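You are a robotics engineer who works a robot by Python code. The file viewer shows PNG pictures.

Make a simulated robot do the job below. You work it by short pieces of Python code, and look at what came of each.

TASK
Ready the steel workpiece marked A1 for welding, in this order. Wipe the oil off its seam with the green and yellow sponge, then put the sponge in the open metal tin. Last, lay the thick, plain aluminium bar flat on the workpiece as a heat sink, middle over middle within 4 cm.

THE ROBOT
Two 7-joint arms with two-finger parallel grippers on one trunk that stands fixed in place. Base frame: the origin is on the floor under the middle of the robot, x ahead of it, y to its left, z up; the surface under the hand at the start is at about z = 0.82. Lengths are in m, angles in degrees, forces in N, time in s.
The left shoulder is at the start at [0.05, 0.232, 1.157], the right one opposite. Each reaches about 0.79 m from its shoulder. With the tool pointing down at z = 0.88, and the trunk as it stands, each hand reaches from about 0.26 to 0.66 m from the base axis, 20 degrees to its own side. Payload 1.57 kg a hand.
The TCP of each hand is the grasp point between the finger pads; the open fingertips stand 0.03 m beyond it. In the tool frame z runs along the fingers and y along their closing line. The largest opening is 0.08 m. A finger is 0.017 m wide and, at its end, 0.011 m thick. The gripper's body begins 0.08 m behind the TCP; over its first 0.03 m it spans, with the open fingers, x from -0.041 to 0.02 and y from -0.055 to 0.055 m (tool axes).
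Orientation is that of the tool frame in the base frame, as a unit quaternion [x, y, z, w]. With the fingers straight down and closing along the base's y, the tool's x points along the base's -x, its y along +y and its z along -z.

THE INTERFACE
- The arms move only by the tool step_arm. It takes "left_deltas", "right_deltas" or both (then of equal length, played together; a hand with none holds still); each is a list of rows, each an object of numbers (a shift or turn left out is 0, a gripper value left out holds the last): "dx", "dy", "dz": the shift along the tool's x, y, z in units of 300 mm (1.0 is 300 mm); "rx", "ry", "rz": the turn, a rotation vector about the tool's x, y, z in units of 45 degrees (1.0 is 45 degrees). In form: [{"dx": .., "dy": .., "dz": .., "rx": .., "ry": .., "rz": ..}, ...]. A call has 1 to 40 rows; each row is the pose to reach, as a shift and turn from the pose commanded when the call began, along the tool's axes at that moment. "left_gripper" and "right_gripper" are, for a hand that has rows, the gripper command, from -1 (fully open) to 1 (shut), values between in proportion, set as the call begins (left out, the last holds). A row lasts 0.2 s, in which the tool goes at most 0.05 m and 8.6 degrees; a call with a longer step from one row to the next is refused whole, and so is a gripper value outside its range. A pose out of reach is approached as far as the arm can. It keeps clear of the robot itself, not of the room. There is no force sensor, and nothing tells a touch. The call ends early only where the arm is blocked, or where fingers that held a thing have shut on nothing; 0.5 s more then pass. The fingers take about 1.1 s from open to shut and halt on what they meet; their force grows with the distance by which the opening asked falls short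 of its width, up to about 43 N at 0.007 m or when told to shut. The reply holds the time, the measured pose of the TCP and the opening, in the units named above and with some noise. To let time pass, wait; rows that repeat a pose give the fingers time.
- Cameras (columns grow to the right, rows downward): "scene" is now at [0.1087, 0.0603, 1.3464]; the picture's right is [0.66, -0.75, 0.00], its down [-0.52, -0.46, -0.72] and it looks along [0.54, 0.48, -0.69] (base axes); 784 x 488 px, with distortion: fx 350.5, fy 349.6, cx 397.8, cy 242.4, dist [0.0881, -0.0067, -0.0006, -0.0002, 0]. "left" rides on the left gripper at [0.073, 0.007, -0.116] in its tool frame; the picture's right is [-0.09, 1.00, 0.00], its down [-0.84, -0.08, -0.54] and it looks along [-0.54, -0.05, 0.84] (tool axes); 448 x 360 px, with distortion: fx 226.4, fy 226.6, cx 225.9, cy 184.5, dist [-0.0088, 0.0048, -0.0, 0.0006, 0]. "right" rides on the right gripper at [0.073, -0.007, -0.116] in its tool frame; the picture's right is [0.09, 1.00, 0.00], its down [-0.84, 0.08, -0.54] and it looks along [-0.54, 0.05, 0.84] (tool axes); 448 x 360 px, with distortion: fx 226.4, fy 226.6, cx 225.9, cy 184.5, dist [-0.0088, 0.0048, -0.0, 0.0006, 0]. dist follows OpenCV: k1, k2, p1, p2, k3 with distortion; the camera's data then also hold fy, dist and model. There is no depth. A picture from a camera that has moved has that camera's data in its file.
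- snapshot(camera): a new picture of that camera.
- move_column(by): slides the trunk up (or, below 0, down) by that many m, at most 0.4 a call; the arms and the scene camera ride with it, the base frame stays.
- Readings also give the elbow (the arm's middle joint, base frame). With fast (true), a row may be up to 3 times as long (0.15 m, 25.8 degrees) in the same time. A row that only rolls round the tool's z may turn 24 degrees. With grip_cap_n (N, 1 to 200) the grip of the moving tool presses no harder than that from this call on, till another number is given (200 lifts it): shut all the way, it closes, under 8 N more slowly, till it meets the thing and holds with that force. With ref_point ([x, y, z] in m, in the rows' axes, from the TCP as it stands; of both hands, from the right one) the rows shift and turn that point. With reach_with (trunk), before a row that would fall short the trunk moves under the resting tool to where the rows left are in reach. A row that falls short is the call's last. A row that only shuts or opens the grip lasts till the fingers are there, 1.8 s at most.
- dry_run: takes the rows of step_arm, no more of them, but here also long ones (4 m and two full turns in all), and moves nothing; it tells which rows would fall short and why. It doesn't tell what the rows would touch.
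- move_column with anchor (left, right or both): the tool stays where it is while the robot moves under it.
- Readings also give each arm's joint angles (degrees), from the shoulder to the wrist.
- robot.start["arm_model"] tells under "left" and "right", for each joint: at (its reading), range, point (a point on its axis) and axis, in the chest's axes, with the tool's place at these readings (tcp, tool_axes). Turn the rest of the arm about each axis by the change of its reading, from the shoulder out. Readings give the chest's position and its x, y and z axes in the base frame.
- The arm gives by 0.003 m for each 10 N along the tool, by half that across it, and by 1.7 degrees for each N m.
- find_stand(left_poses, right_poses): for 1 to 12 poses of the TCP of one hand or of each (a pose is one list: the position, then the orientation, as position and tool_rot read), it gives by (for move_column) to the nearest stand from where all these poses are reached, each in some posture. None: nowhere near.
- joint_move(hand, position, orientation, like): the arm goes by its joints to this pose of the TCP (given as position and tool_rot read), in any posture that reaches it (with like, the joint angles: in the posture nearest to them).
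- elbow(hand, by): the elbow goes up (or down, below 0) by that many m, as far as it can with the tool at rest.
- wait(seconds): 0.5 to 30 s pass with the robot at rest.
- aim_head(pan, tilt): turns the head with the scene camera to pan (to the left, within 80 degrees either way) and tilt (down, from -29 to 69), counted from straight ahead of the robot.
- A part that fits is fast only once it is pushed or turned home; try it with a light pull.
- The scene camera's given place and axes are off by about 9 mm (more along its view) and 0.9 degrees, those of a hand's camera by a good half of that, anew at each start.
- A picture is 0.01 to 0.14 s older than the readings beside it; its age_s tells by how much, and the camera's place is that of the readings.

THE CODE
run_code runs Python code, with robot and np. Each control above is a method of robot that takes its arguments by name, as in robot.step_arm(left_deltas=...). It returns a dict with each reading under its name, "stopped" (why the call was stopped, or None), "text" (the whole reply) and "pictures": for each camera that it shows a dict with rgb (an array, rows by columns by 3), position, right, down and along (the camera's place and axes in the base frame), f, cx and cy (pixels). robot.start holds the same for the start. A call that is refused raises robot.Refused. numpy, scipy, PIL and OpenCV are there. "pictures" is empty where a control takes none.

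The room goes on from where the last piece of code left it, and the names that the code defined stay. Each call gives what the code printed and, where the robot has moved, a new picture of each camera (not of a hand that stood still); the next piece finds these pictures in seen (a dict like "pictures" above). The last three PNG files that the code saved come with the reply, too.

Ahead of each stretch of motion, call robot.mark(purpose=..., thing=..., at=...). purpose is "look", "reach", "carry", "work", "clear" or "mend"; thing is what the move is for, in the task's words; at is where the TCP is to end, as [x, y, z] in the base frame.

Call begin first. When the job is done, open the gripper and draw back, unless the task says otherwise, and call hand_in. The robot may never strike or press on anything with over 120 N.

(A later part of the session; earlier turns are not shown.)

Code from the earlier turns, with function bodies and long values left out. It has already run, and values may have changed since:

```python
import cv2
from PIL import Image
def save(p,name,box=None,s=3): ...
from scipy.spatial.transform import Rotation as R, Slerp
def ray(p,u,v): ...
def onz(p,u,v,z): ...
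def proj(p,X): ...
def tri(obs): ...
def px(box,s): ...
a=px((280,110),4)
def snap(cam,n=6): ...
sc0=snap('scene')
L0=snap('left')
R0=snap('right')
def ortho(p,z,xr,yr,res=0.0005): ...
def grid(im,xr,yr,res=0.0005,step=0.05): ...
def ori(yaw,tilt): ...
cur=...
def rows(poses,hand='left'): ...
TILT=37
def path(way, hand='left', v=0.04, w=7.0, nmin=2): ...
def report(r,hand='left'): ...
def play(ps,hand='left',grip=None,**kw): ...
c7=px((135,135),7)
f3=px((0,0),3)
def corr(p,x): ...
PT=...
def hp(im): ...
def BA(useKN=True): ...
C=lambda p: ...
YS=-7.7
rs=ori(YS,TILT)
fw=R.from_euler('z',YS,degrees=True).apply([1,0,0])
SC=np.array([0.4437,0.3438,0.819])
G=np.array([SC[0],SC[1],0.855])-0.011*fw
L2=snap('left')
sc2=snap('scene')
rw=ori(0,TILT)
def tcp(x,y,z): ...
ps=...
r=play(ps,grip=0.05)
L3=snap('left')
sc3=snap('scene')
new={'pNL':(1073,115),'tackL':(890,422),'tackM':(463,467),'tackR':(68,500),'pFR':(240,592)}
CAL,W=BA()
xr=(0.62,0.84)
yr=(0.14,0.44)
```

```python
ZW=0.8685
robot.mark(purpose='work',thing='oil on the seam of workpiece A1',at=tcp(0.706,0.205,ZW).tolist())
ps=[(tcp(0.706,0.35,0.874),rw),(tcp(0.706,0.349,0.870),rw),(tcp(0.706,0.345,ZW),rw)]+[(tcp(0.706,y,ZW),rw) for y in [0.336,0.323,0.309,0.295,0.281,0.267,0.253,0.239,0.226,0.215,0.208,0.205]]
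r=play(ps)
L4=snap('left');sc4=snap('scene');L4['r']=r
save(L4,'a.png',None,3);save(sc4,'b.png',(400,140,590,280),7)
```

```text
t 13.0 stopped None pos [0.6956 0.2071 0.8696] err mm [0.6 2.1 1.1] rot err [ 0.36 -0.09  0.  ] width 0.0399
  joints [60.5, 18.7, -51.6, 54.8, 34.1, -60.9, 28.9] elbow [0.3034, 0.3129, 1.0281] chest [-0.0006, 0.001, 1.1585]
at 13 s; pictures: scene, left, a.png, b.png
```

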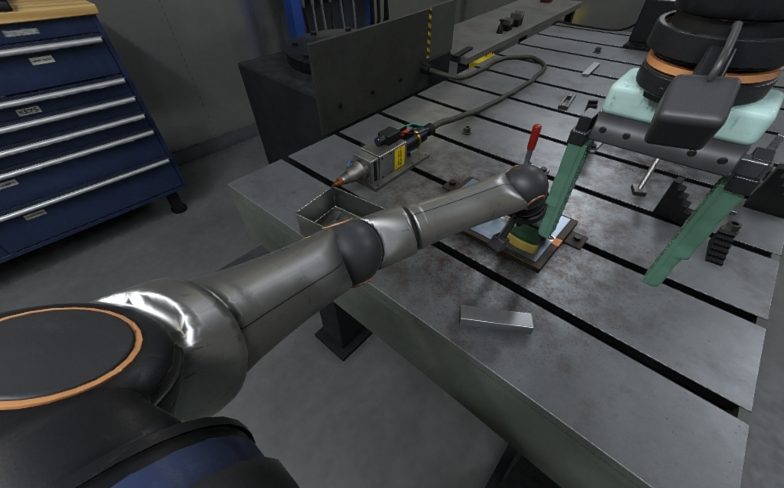

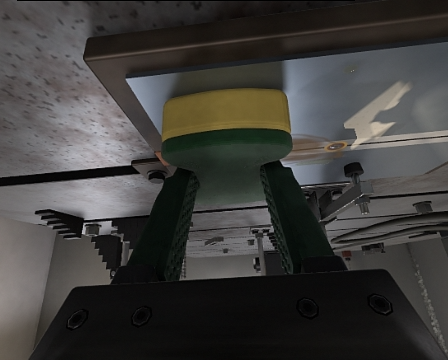

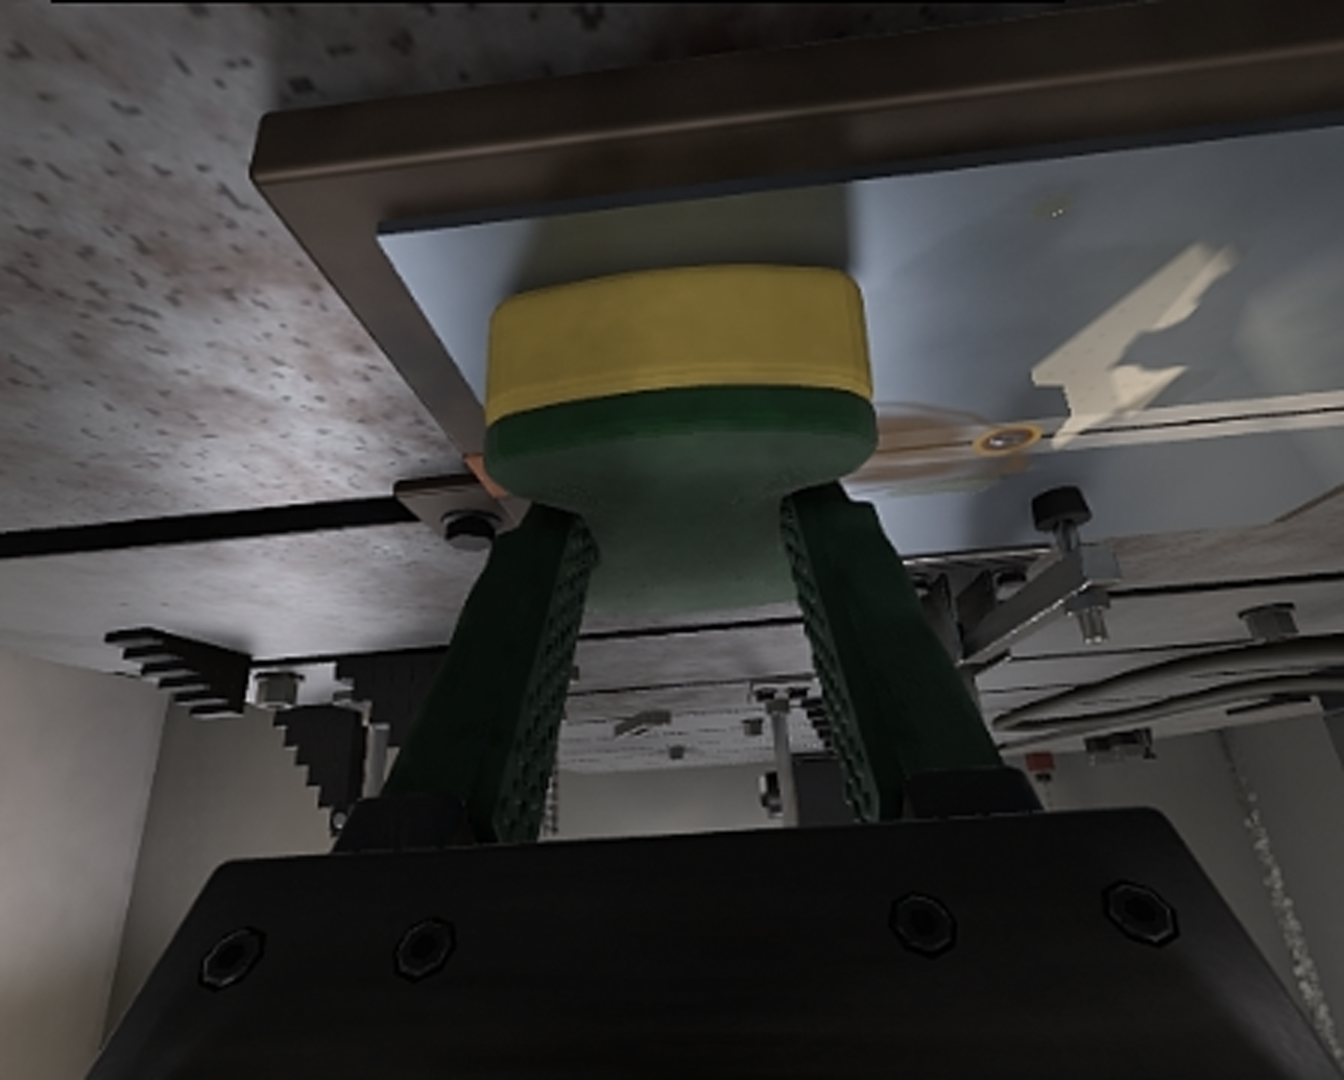

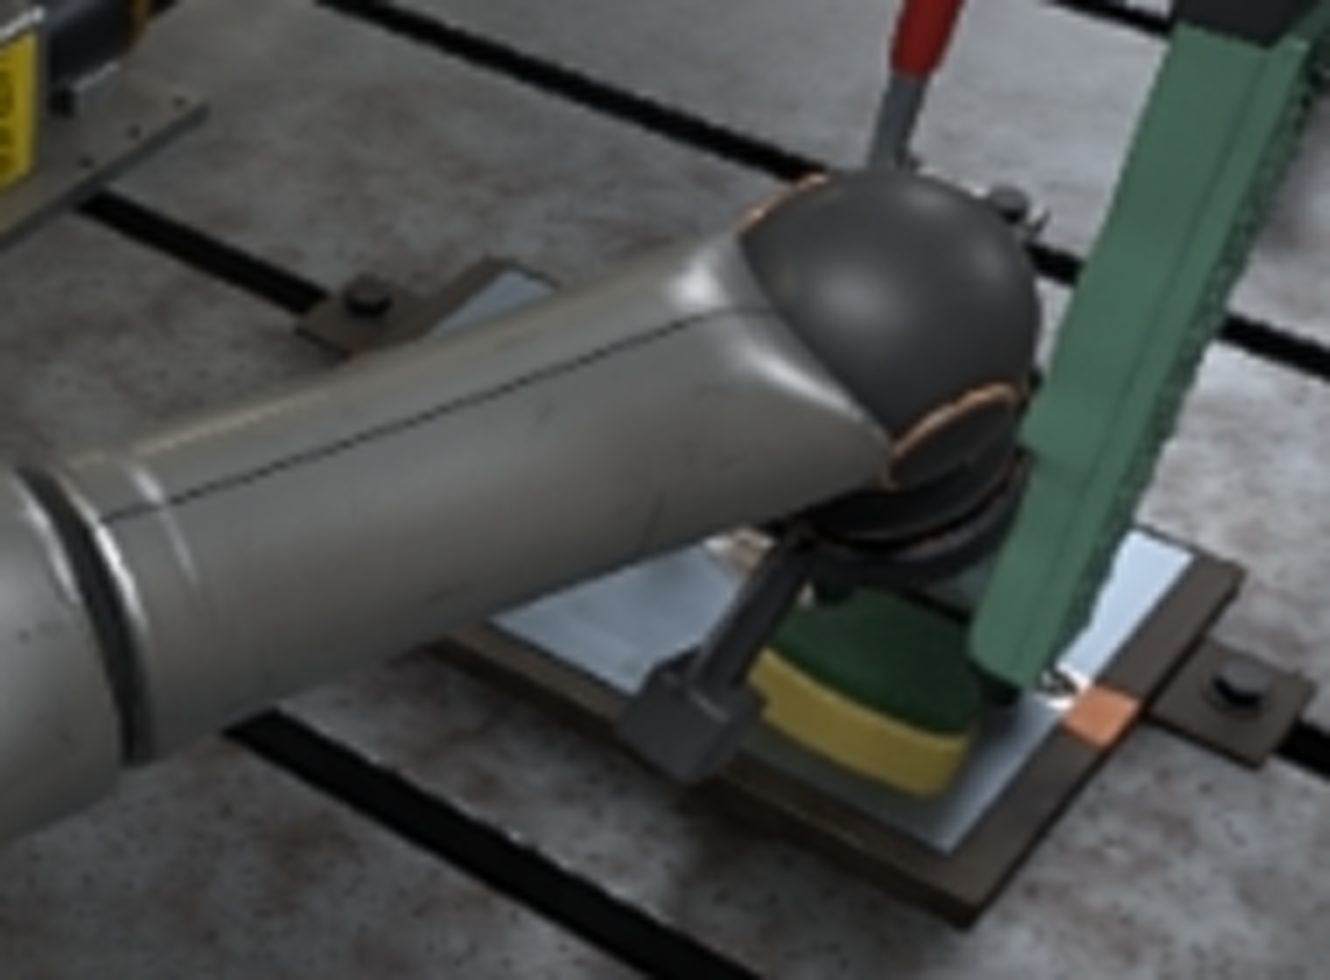

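```python
xr=(0.63,0.80);yr=(0.19,0.38)
def gain(im,g): return np.clip(im.astype(float)*g,0,255).astype(np.uint8)
o=gain(ortho(C(L4),0.8358,xr,yr,0.00025),1.8)
Image.fromarray(np.hstack([o,grid(o,xr,yr,0.00025,0.02)])).save('a.png')
save(gain(L4['rgb'],1.8),'b.png',(270,40,448,190),7)
```

```text
at 13 s; pictures: a.png, b.png
```

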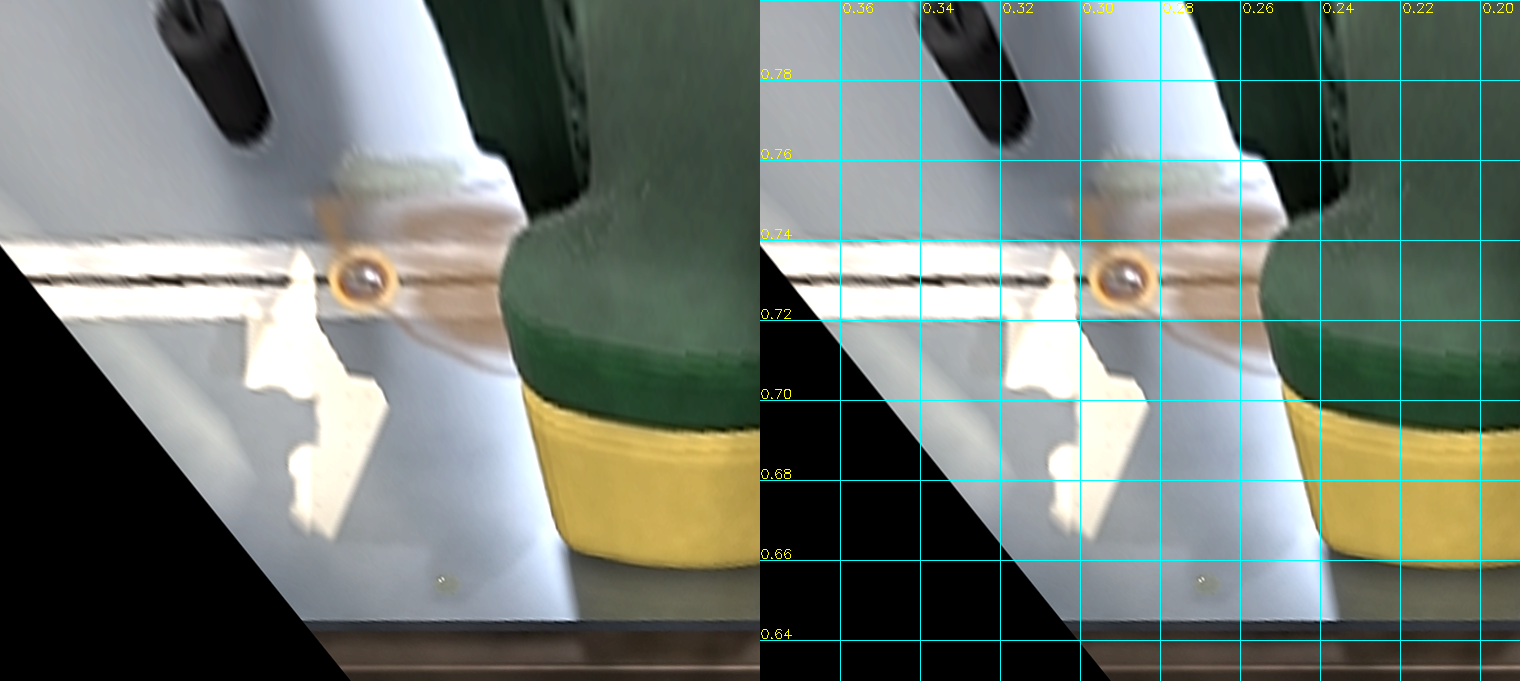

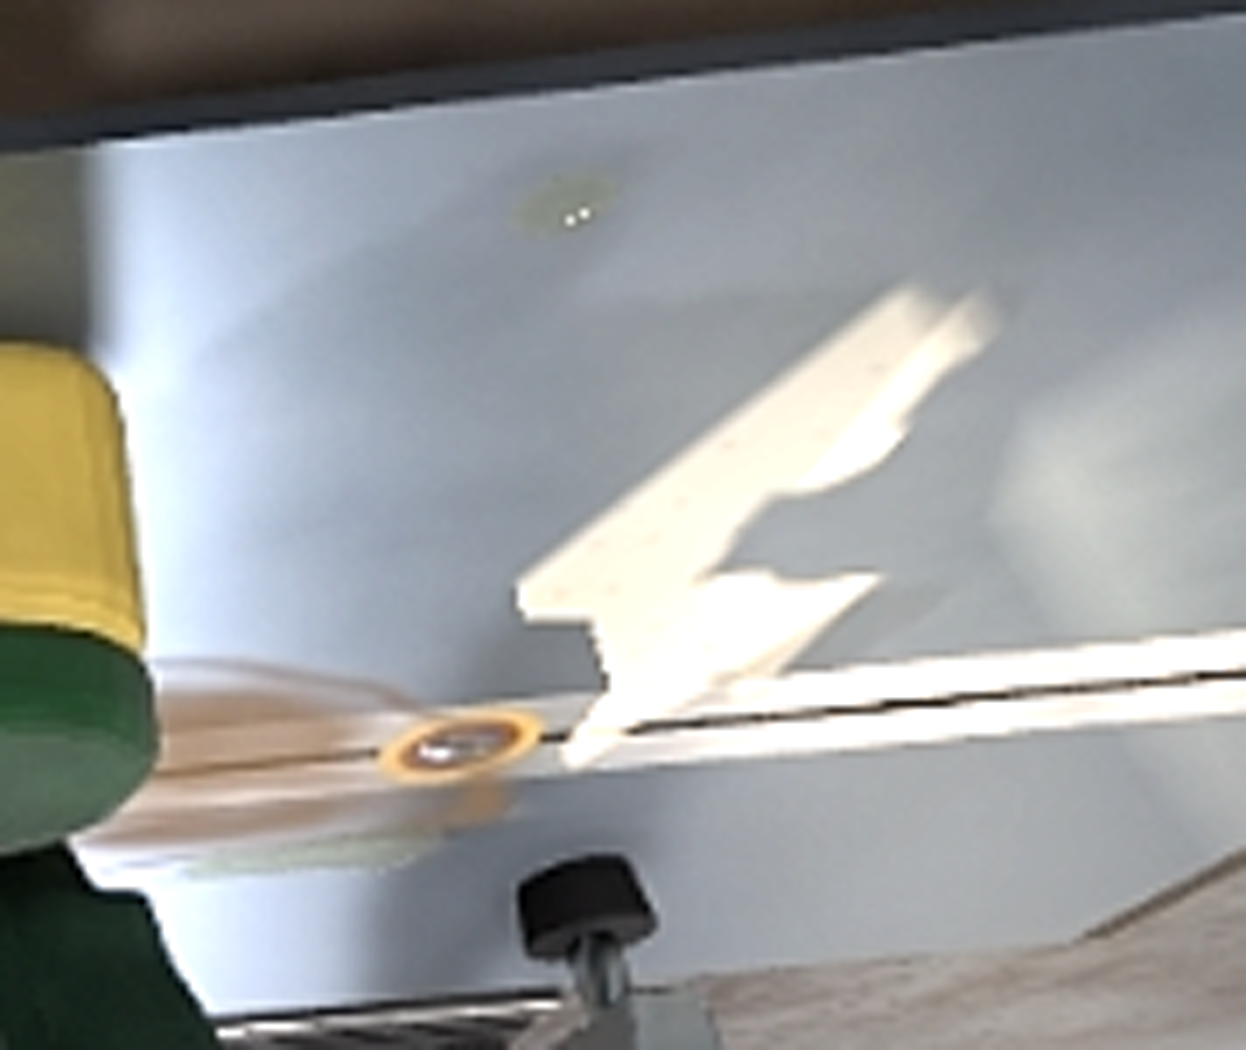

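```python
robot.mark(purpose='work',thing='oil on the seam of workpiece A1',at=tcp(0.694,0.35,ZW).tolist())
xy=[(0.711,0.205),(0.719,0.209),(0.724,0.219),(0.725,0.232),(0.725,0.246),(0.725,0.259),(0.725,0.269),(0.724,0.2745),(0.719,0.2765),(0.711,0.2775),(0.701,0.277),(0.694,0.277),(0.692,0.281),(0.692,0.291),(0.692,0.304),(0.693,0.318),(0.694,0.332),(0.694,0.344),(0.694,0.35)]
ps=[(tcp(x,y,ZW),rw) for x,y in xy]
t=robot.dry_run(left_deltas=rows(ps))['text'];print(t)
if t.startswith('every'):
    r=play(ps)
    L5=snap('left');sc5=snap('scene');L5['r']=r
    save(L5,'a.png',None,3);save(sc5,'b.png',(400,140,590,280),7)
    xr=(0.62,0.84);yr=(0.14,0.44)
    Image.fromarray(np.hstack([ortho(C(p),W['pNL'][2],xr,yr,0.0004) for p in (sc5,L5)])).save('c.png')
```

```text
every row is in reach
t 17.3 stopped None pos [0.6837 0.3475 0.8698] err mm [ 0.7 -2.5  1.3] rot err [ 0.04 -0.2  -0.11] width 0.0399
  joints [58.3, 33.4, -46.6, 54.4, 47.7, -56.3, 11.9] elbow [0.27, 0.3785, 1.0341] chest [0.0001, 0.001, 1.157]
at 17 s; pictures: scene, left, a.png, b.png, c.png
```

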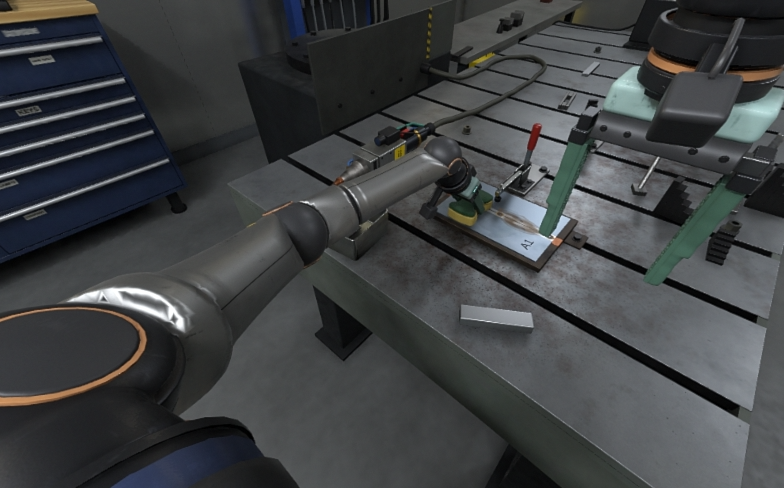

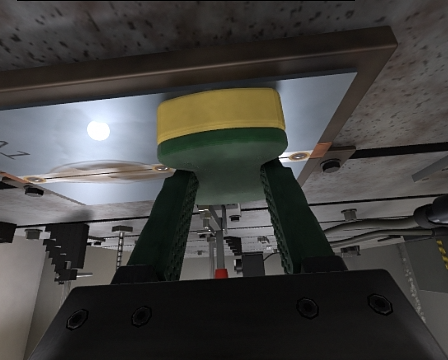

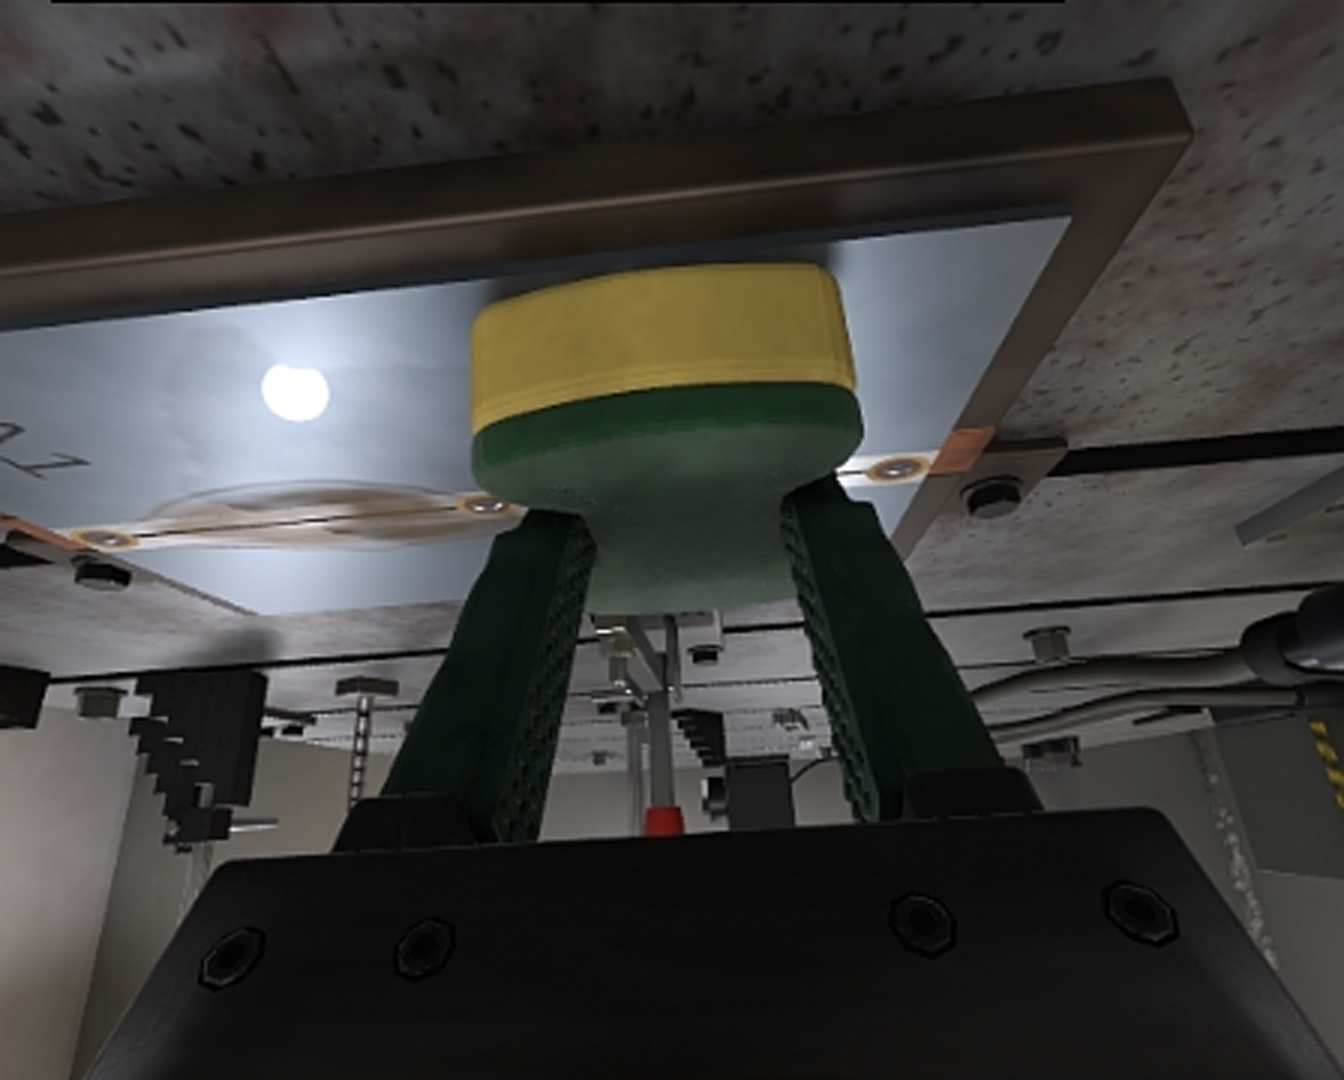

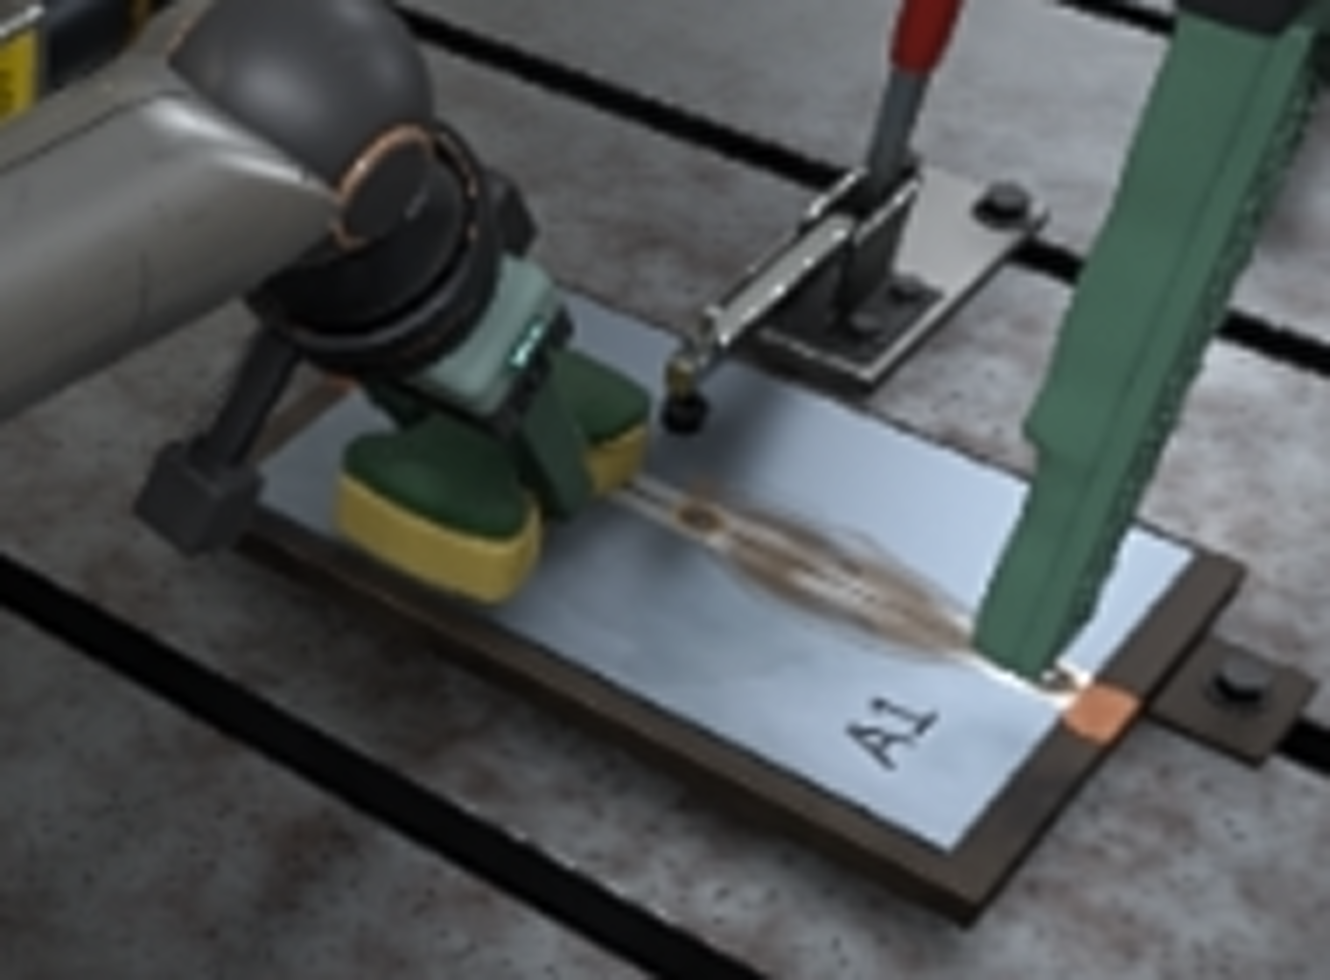

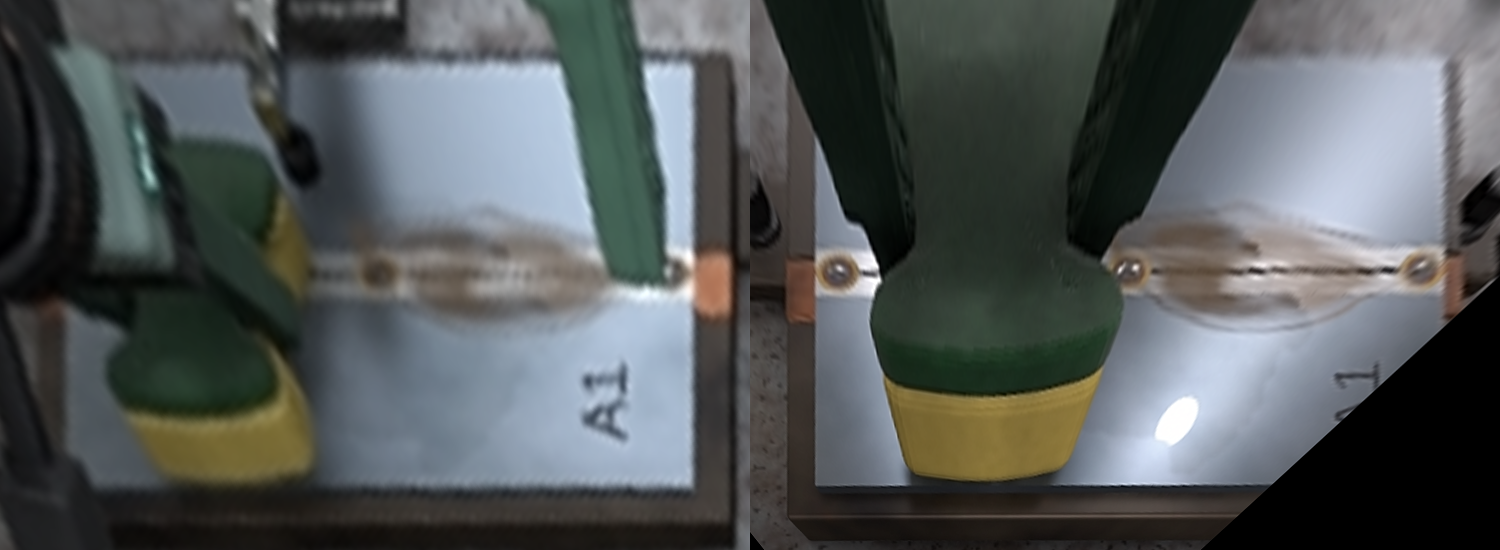

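```python
xr=(0.64,0.80);yr=(0.16,0.34);res=0.0004
o0=ortho(C(sc3),0.8358,xr,yr,res).astype(np.float32);o5=ortho(C(sc5),0.8358,xr,yr,res).astype(np.float32)
def reg(o,x0,x1,y0,y1): return o[int((xr[1]-x1)/res):int((xr[1]-x0)/res),int((yr[1]-y1)/res):int((yr[1]-y0)/res)].mean((0,1))
for o in (o0,o5): print(reg(o,0.705,0.755,0.205,0.226),reg(o,0.705,0.755,0.205,0.226)/reg(o,0.775,0.795,0.215,0.25))
R5=snap('right')
r0=ortho(C(R0),0.8358,xr,yr,res).astype(np.float32);r5=ortho(C(R5),0.8358,xr,yr,res).astype(np.float32)
for o in (r0,r5): print(reg(o,0.705,0.755,0.19,0.226),reg(o,0.705,0.755,0.19,0.226)/reg(o,0.775,0.795,0.215,0.25))
l3=ortho(C(L3),0.8358,xr,yr,res);l5=ortho(C(L5),0.8358,xr,yr,res)
Image.fromarray(np.vstack([np.hstack([gain(o0,1.2),gain(r0,1.8),l3]),np.hstack([gain(o5,1.2),gain(r5,1.8),l5])])).save('a.png')
```

```text
[144.1508 145.0997 147.9137] [0.8266 0.7521 0.6887]
[142.8095 144.2318 147.5712] [0.8191 0.7479 0.6874]
[ 97.8612 100.7887 104.1753] [0.9405 0.8547 0.7852]
[ 95.2765  98.1812 101.8374] [0.9245 0.8412 0.7763]
at 17 s; pictures: a.png
```

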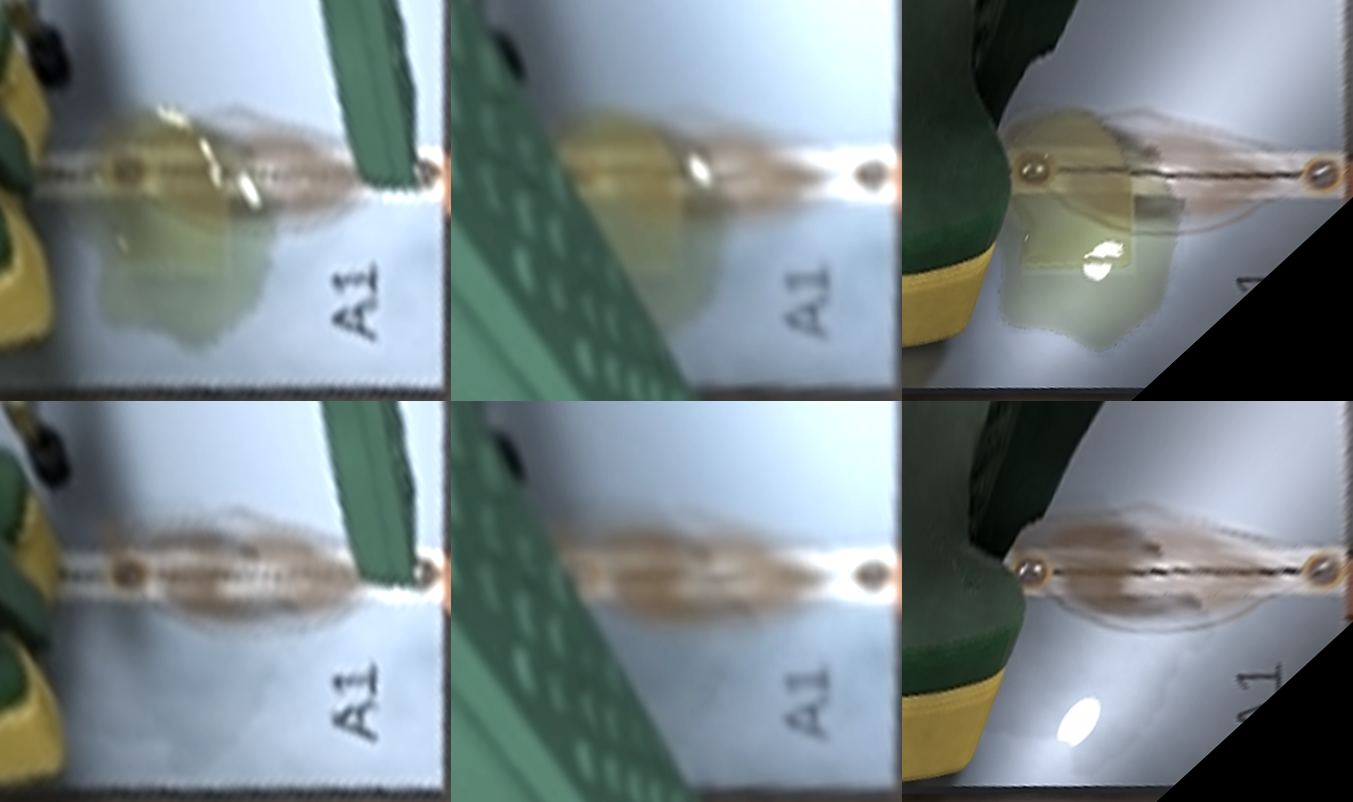

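```python
def yel(o):
    o=cv2.GaussianBlur(o.astype(np.float32),(0,0),2)+1
    y=o[...,1]/o[...,2]
    return cv2.applyColorMap(np.clip((y-0.85)/0.25*255,0,255).astype(np.uint8),cv2.COLORMAP_JET)[...,::-1]
l4=ortho(C(L4),0.8358,xr,yr,res)
Image.fromarray(np.vstack([np.hstack([yel(o0),yel(l4),yel(l3)]),np.hstack([yel(o5),yel(r5),yel(l5)])])).save('a.png')
save(L5,'b.png',(0,80,190,210),7)
xr2=(0.38,0.58);yr2=(0.42,0.64)
Image.fromarray(np.hstack([grid(gain(ortho(C(p),0.8784,xr2,yr2,0.0003),1.5),xr2,yr2,0.0003,0.04) for p in (sc0,L0)])).save('c.png')
```

```text
at 17 s; pictures: a.png, b.png, c.png
```

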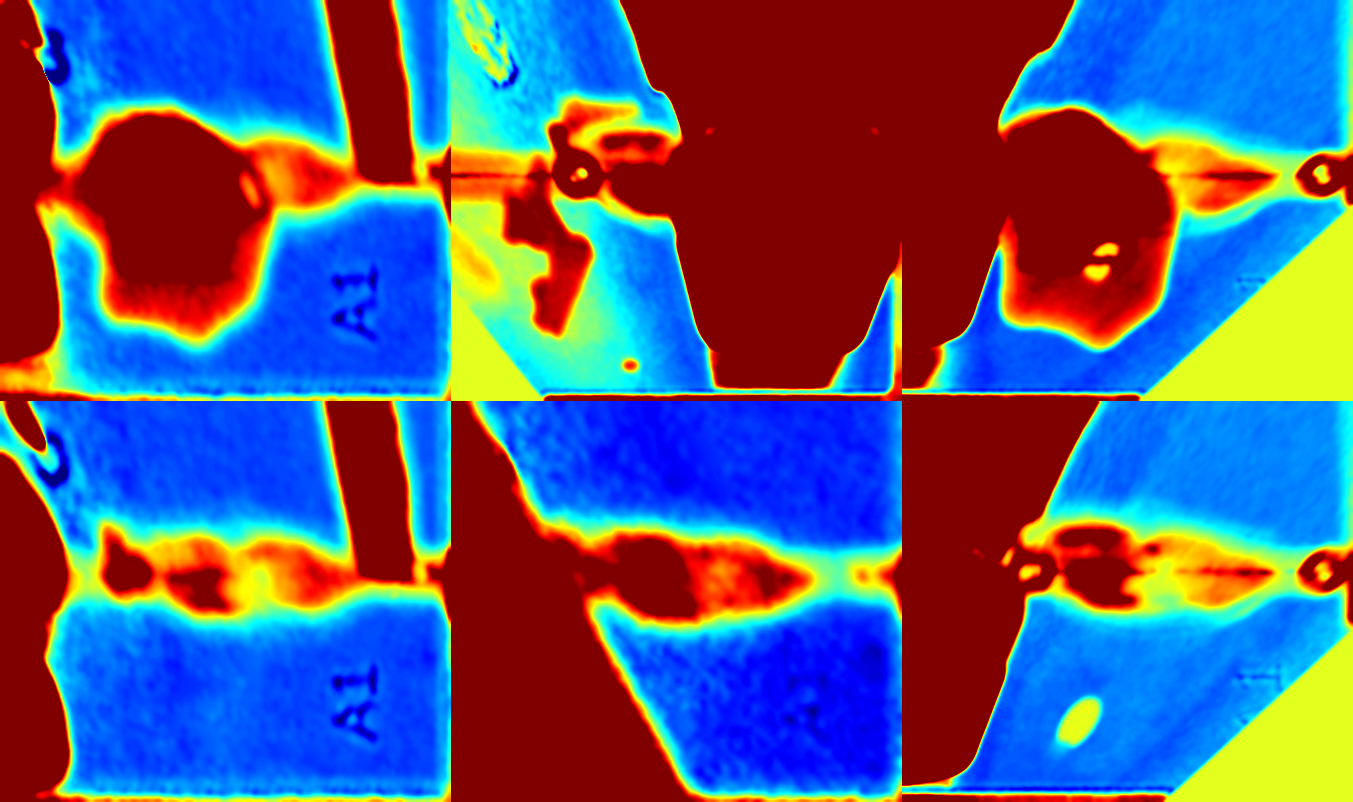

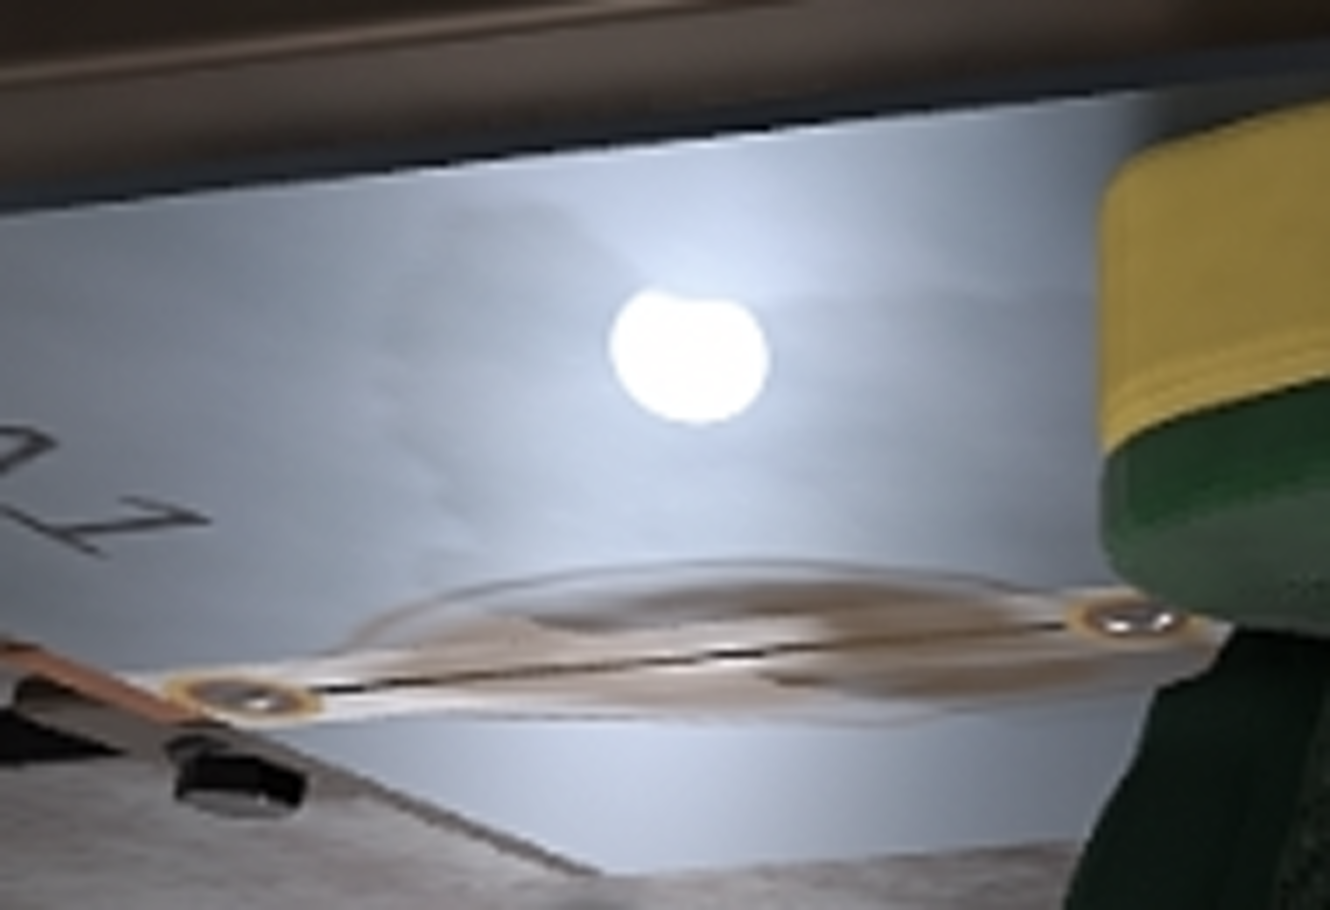

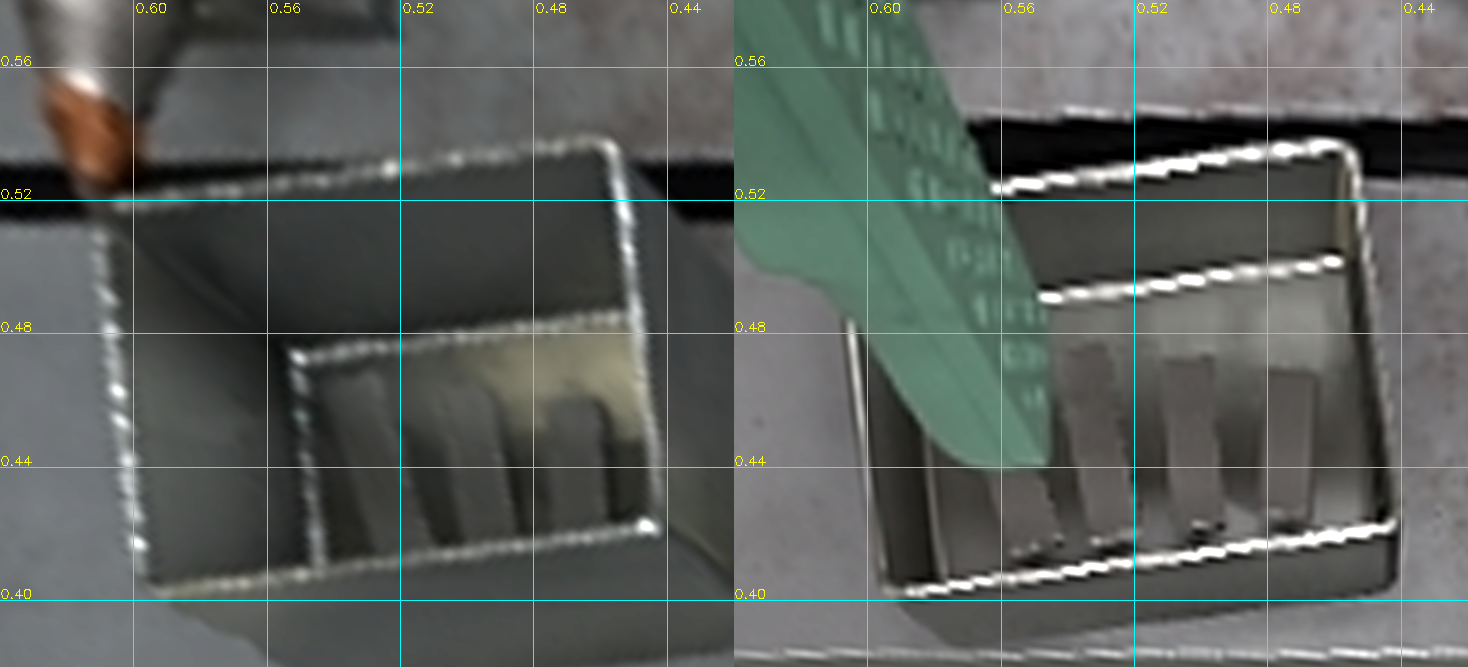

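```python
YT=7.6;rt=ori(YT,TILT);ft=R.from_euler('z',YT,degrees=True).apply([1,0,0])
TC=np.array([0.4698,0.526,0.8695])-0.011*ft
robot.mark(purpose='carry',thing='green and yellow sponge',at=TC.tolist())
ps=path([(np.array([0.678,0.354,0.895]),rw),(np.array([0.60,0.415,0.94]),ori(3,TILT)),(TC+[0.025,-0.02,0.073],rt),(TC+[0,0,0.058],rt)],v=0.034)
t=robot.dry_run(left_deltas=rows(ps))['text'];print(t,len(ps))
if t.startswith('every'):
    r=play(ps)
    L6=snap('left');sc6=snap('scene');L6['r']=r;R6=snap('right')
    save(gain(L6['rgb'],1.4),'a.png',None,3);save(sc6,'b.png',(400,140,590,280),7);save(sc6,'c.png',(260,140,420,280),7)
```

```text
every row is in reach 12
t 20.2 stopped None pos [0.4568 0.5248 0.9272] err mm [-2.1  0.3 -0.3] rot err [ 0.19 -0.26 -0.17] width 0.04
  joints [23.9, 94.9, -40.0, 100.9, 76.3, -38.3, 24.4] elbow [0.0623, 0.5258, 1.1777] chest [0.0002, -0.0007, 1.1569]
at 20 s; pictures: scene, left, a.png, b.png, c.png
```

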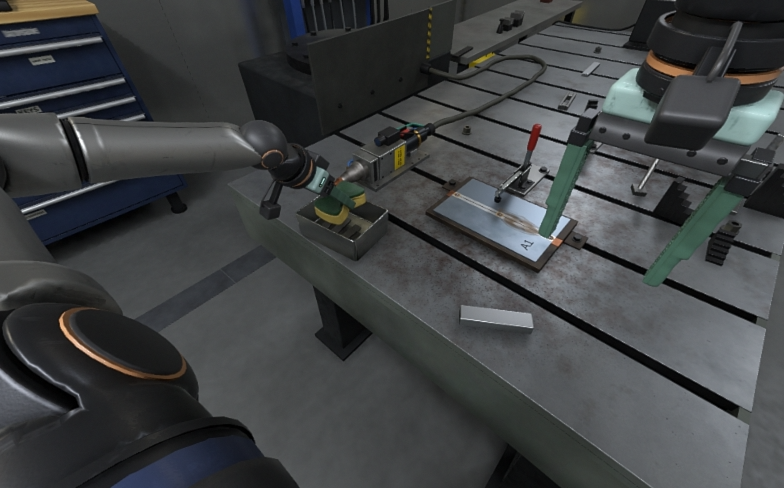

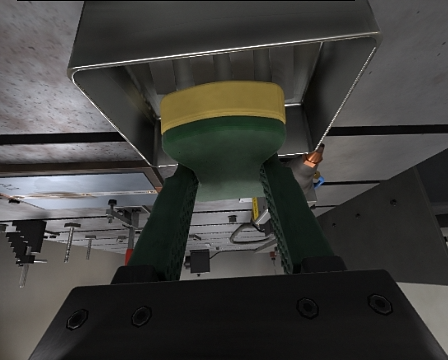

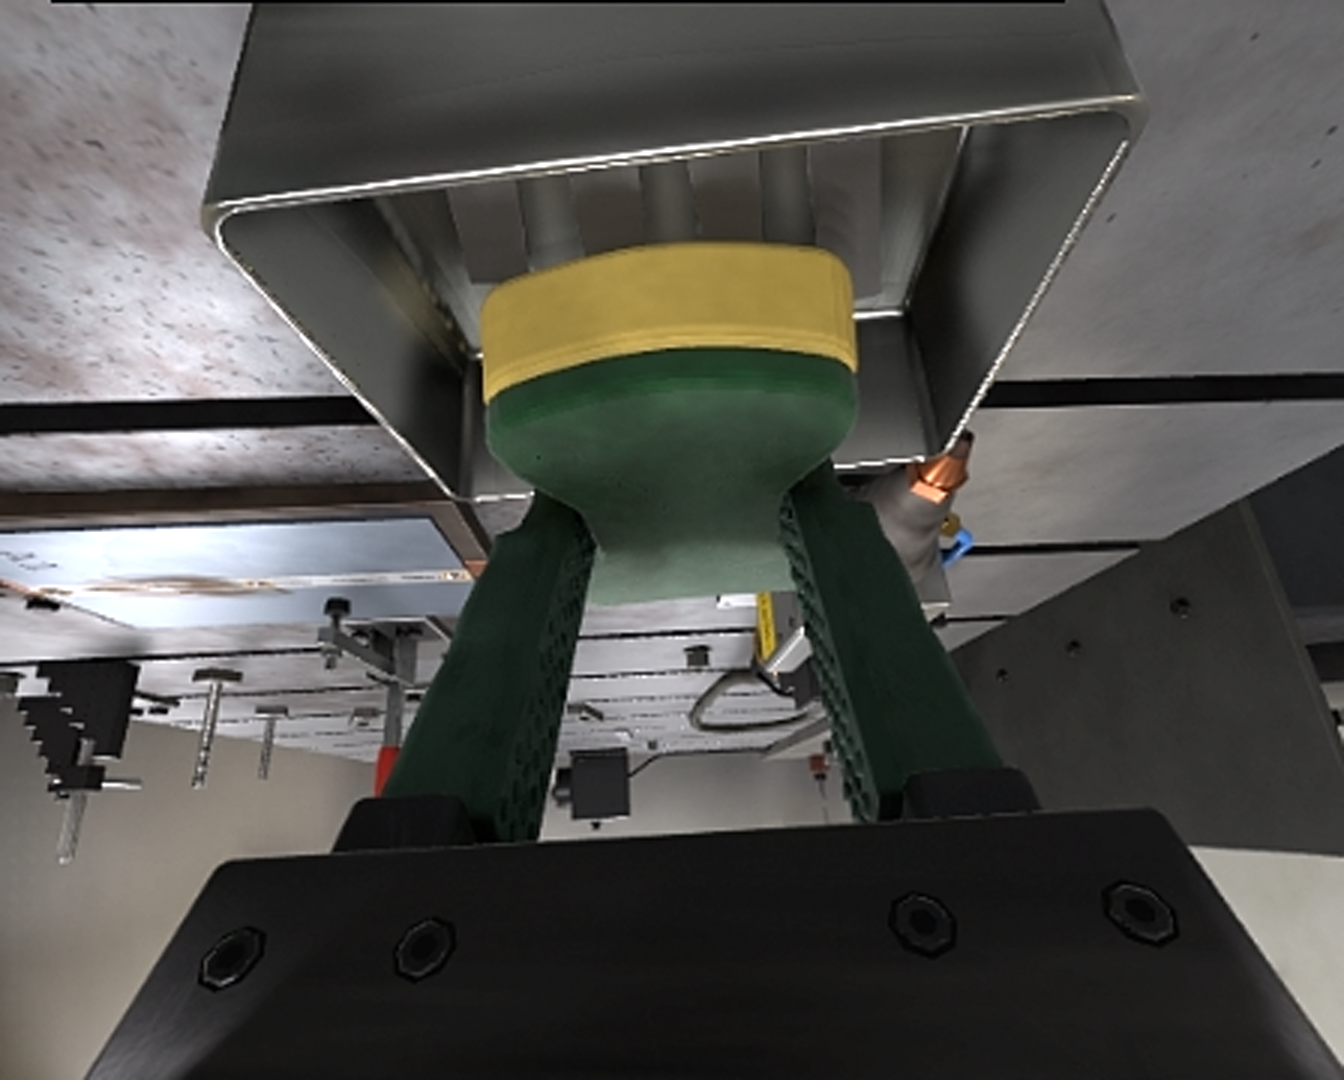

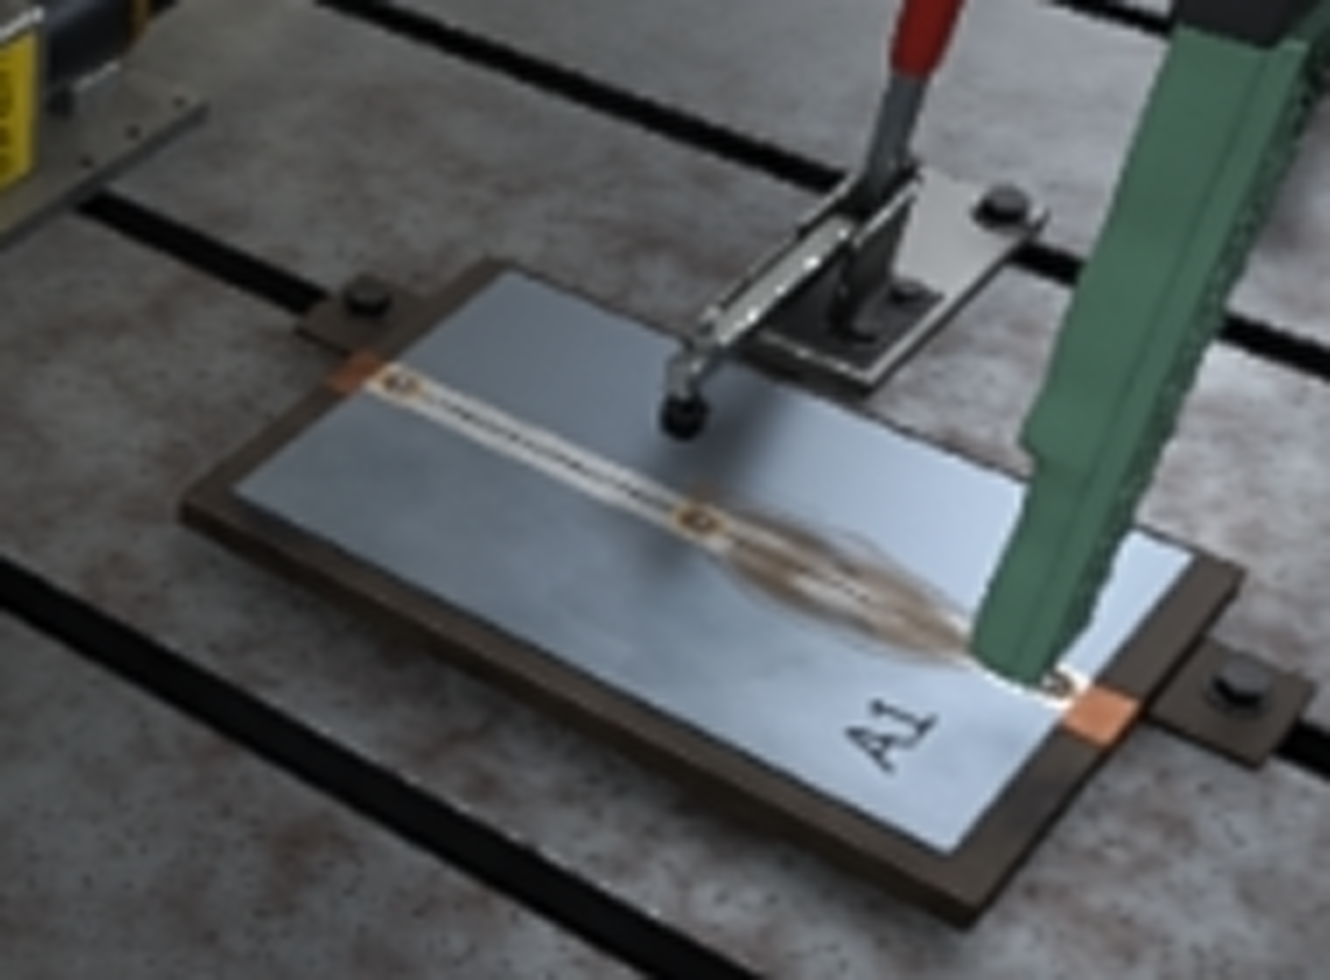

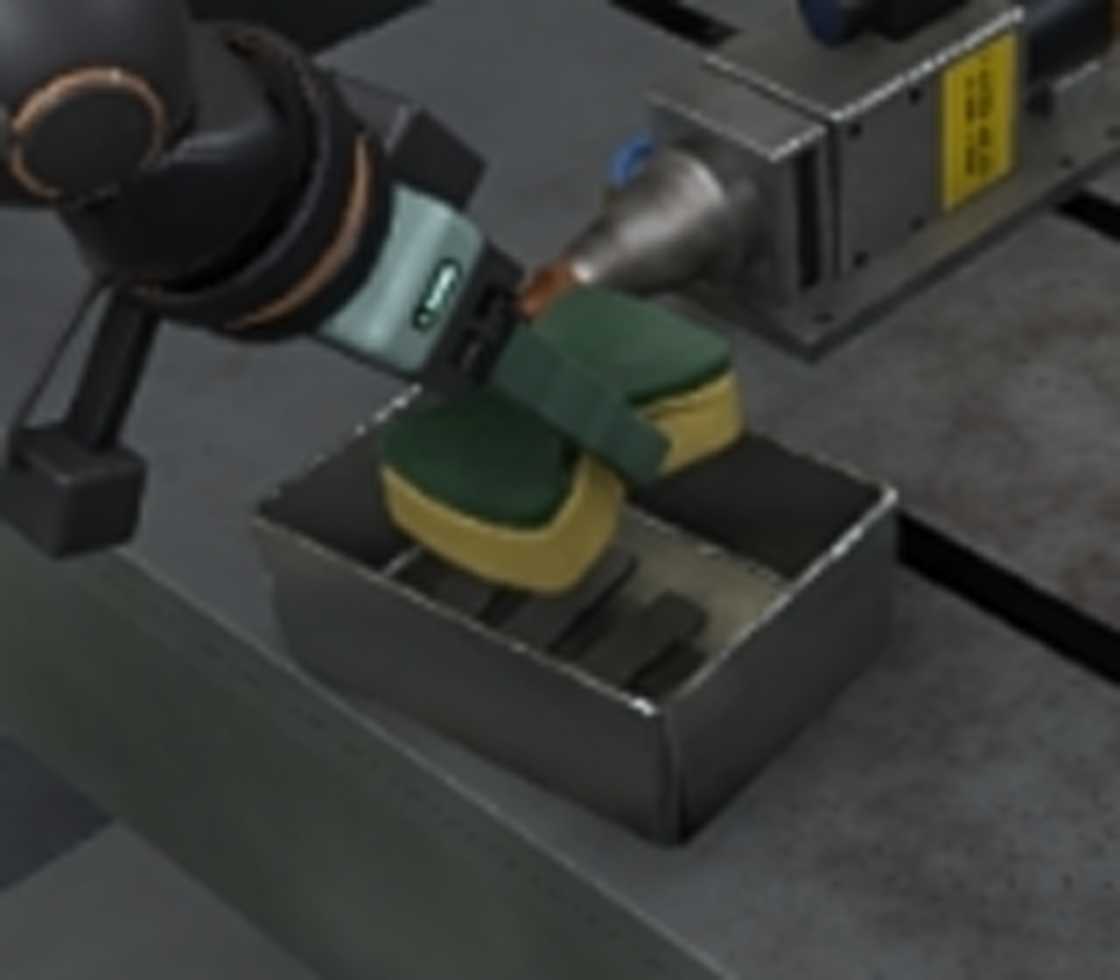

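```python
p6=np.array(L6['r']['left_position']);lt=np.cross([0,0,1],ft)
def loc(X): return np.array([(X-p6)@ft,(X-p6)@lt,X[2]])
for n,uv in dict(nearin1=(400,191),nearin2=(900,132),far1=(500,497),far2=(880,464),right=(330,372),left=(1030,305)).items(): print(n,loc(onz(C(L6),*f3(*uv),0.8784)))
print('sponge rear bottom',loc(onz(C(L6),*f3(670,243),p6[2]-0.0362)))
s7=px((260,140),7)
print('strip1 far right corner',tri([(C(L6),*f3(473,284)),(C(L0),*c7(776,158))]))
print('strip4 far left corner',tri([(C(L6),*f3(882,296)),(C(sc0),*a(225,400))]))
print('floor FL',tri([(C(L6),*f3(903,313)),(C(sc0),*a(222,386))]))
print('floor FR',tri([(C(L6),*f3(472,356)),(C(L0),*c7(755,264))]))
save(gain(L6['rgb'],2.2),'a.png',(130,35,330,135),7)
```

```text
nearin1 [-0.0448 -0.0429  0.8784]
nearin2 [-0.0447  0.0392  0.8784]
far1 [ 0.0706 -0.0645  0.8784]
far2 [0.0717 0.0583 0.8784]
right [-0.0006 -0.0807  0.8784]
left [0.0012 0.0773 0.8784]
sponge rear bottom [-0.0398  0.0012  0.891 ]
strip1 far right corner (array([0.4918, 0.4685, 0.8301]), [0.0007, 0.0007])
strip4 far left corner (array([0.5089, 0.5984, 0.8213]), [0.0004, 0.0004])
floor FL (array([0.515 , 0.6075, 0.8234]), [0.0003, 0.0003])
floor FR (array([0.5328, 0.4591, 0.8247]), [0.0001, 0.0001])
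at 20 s; pictures: a.png
```

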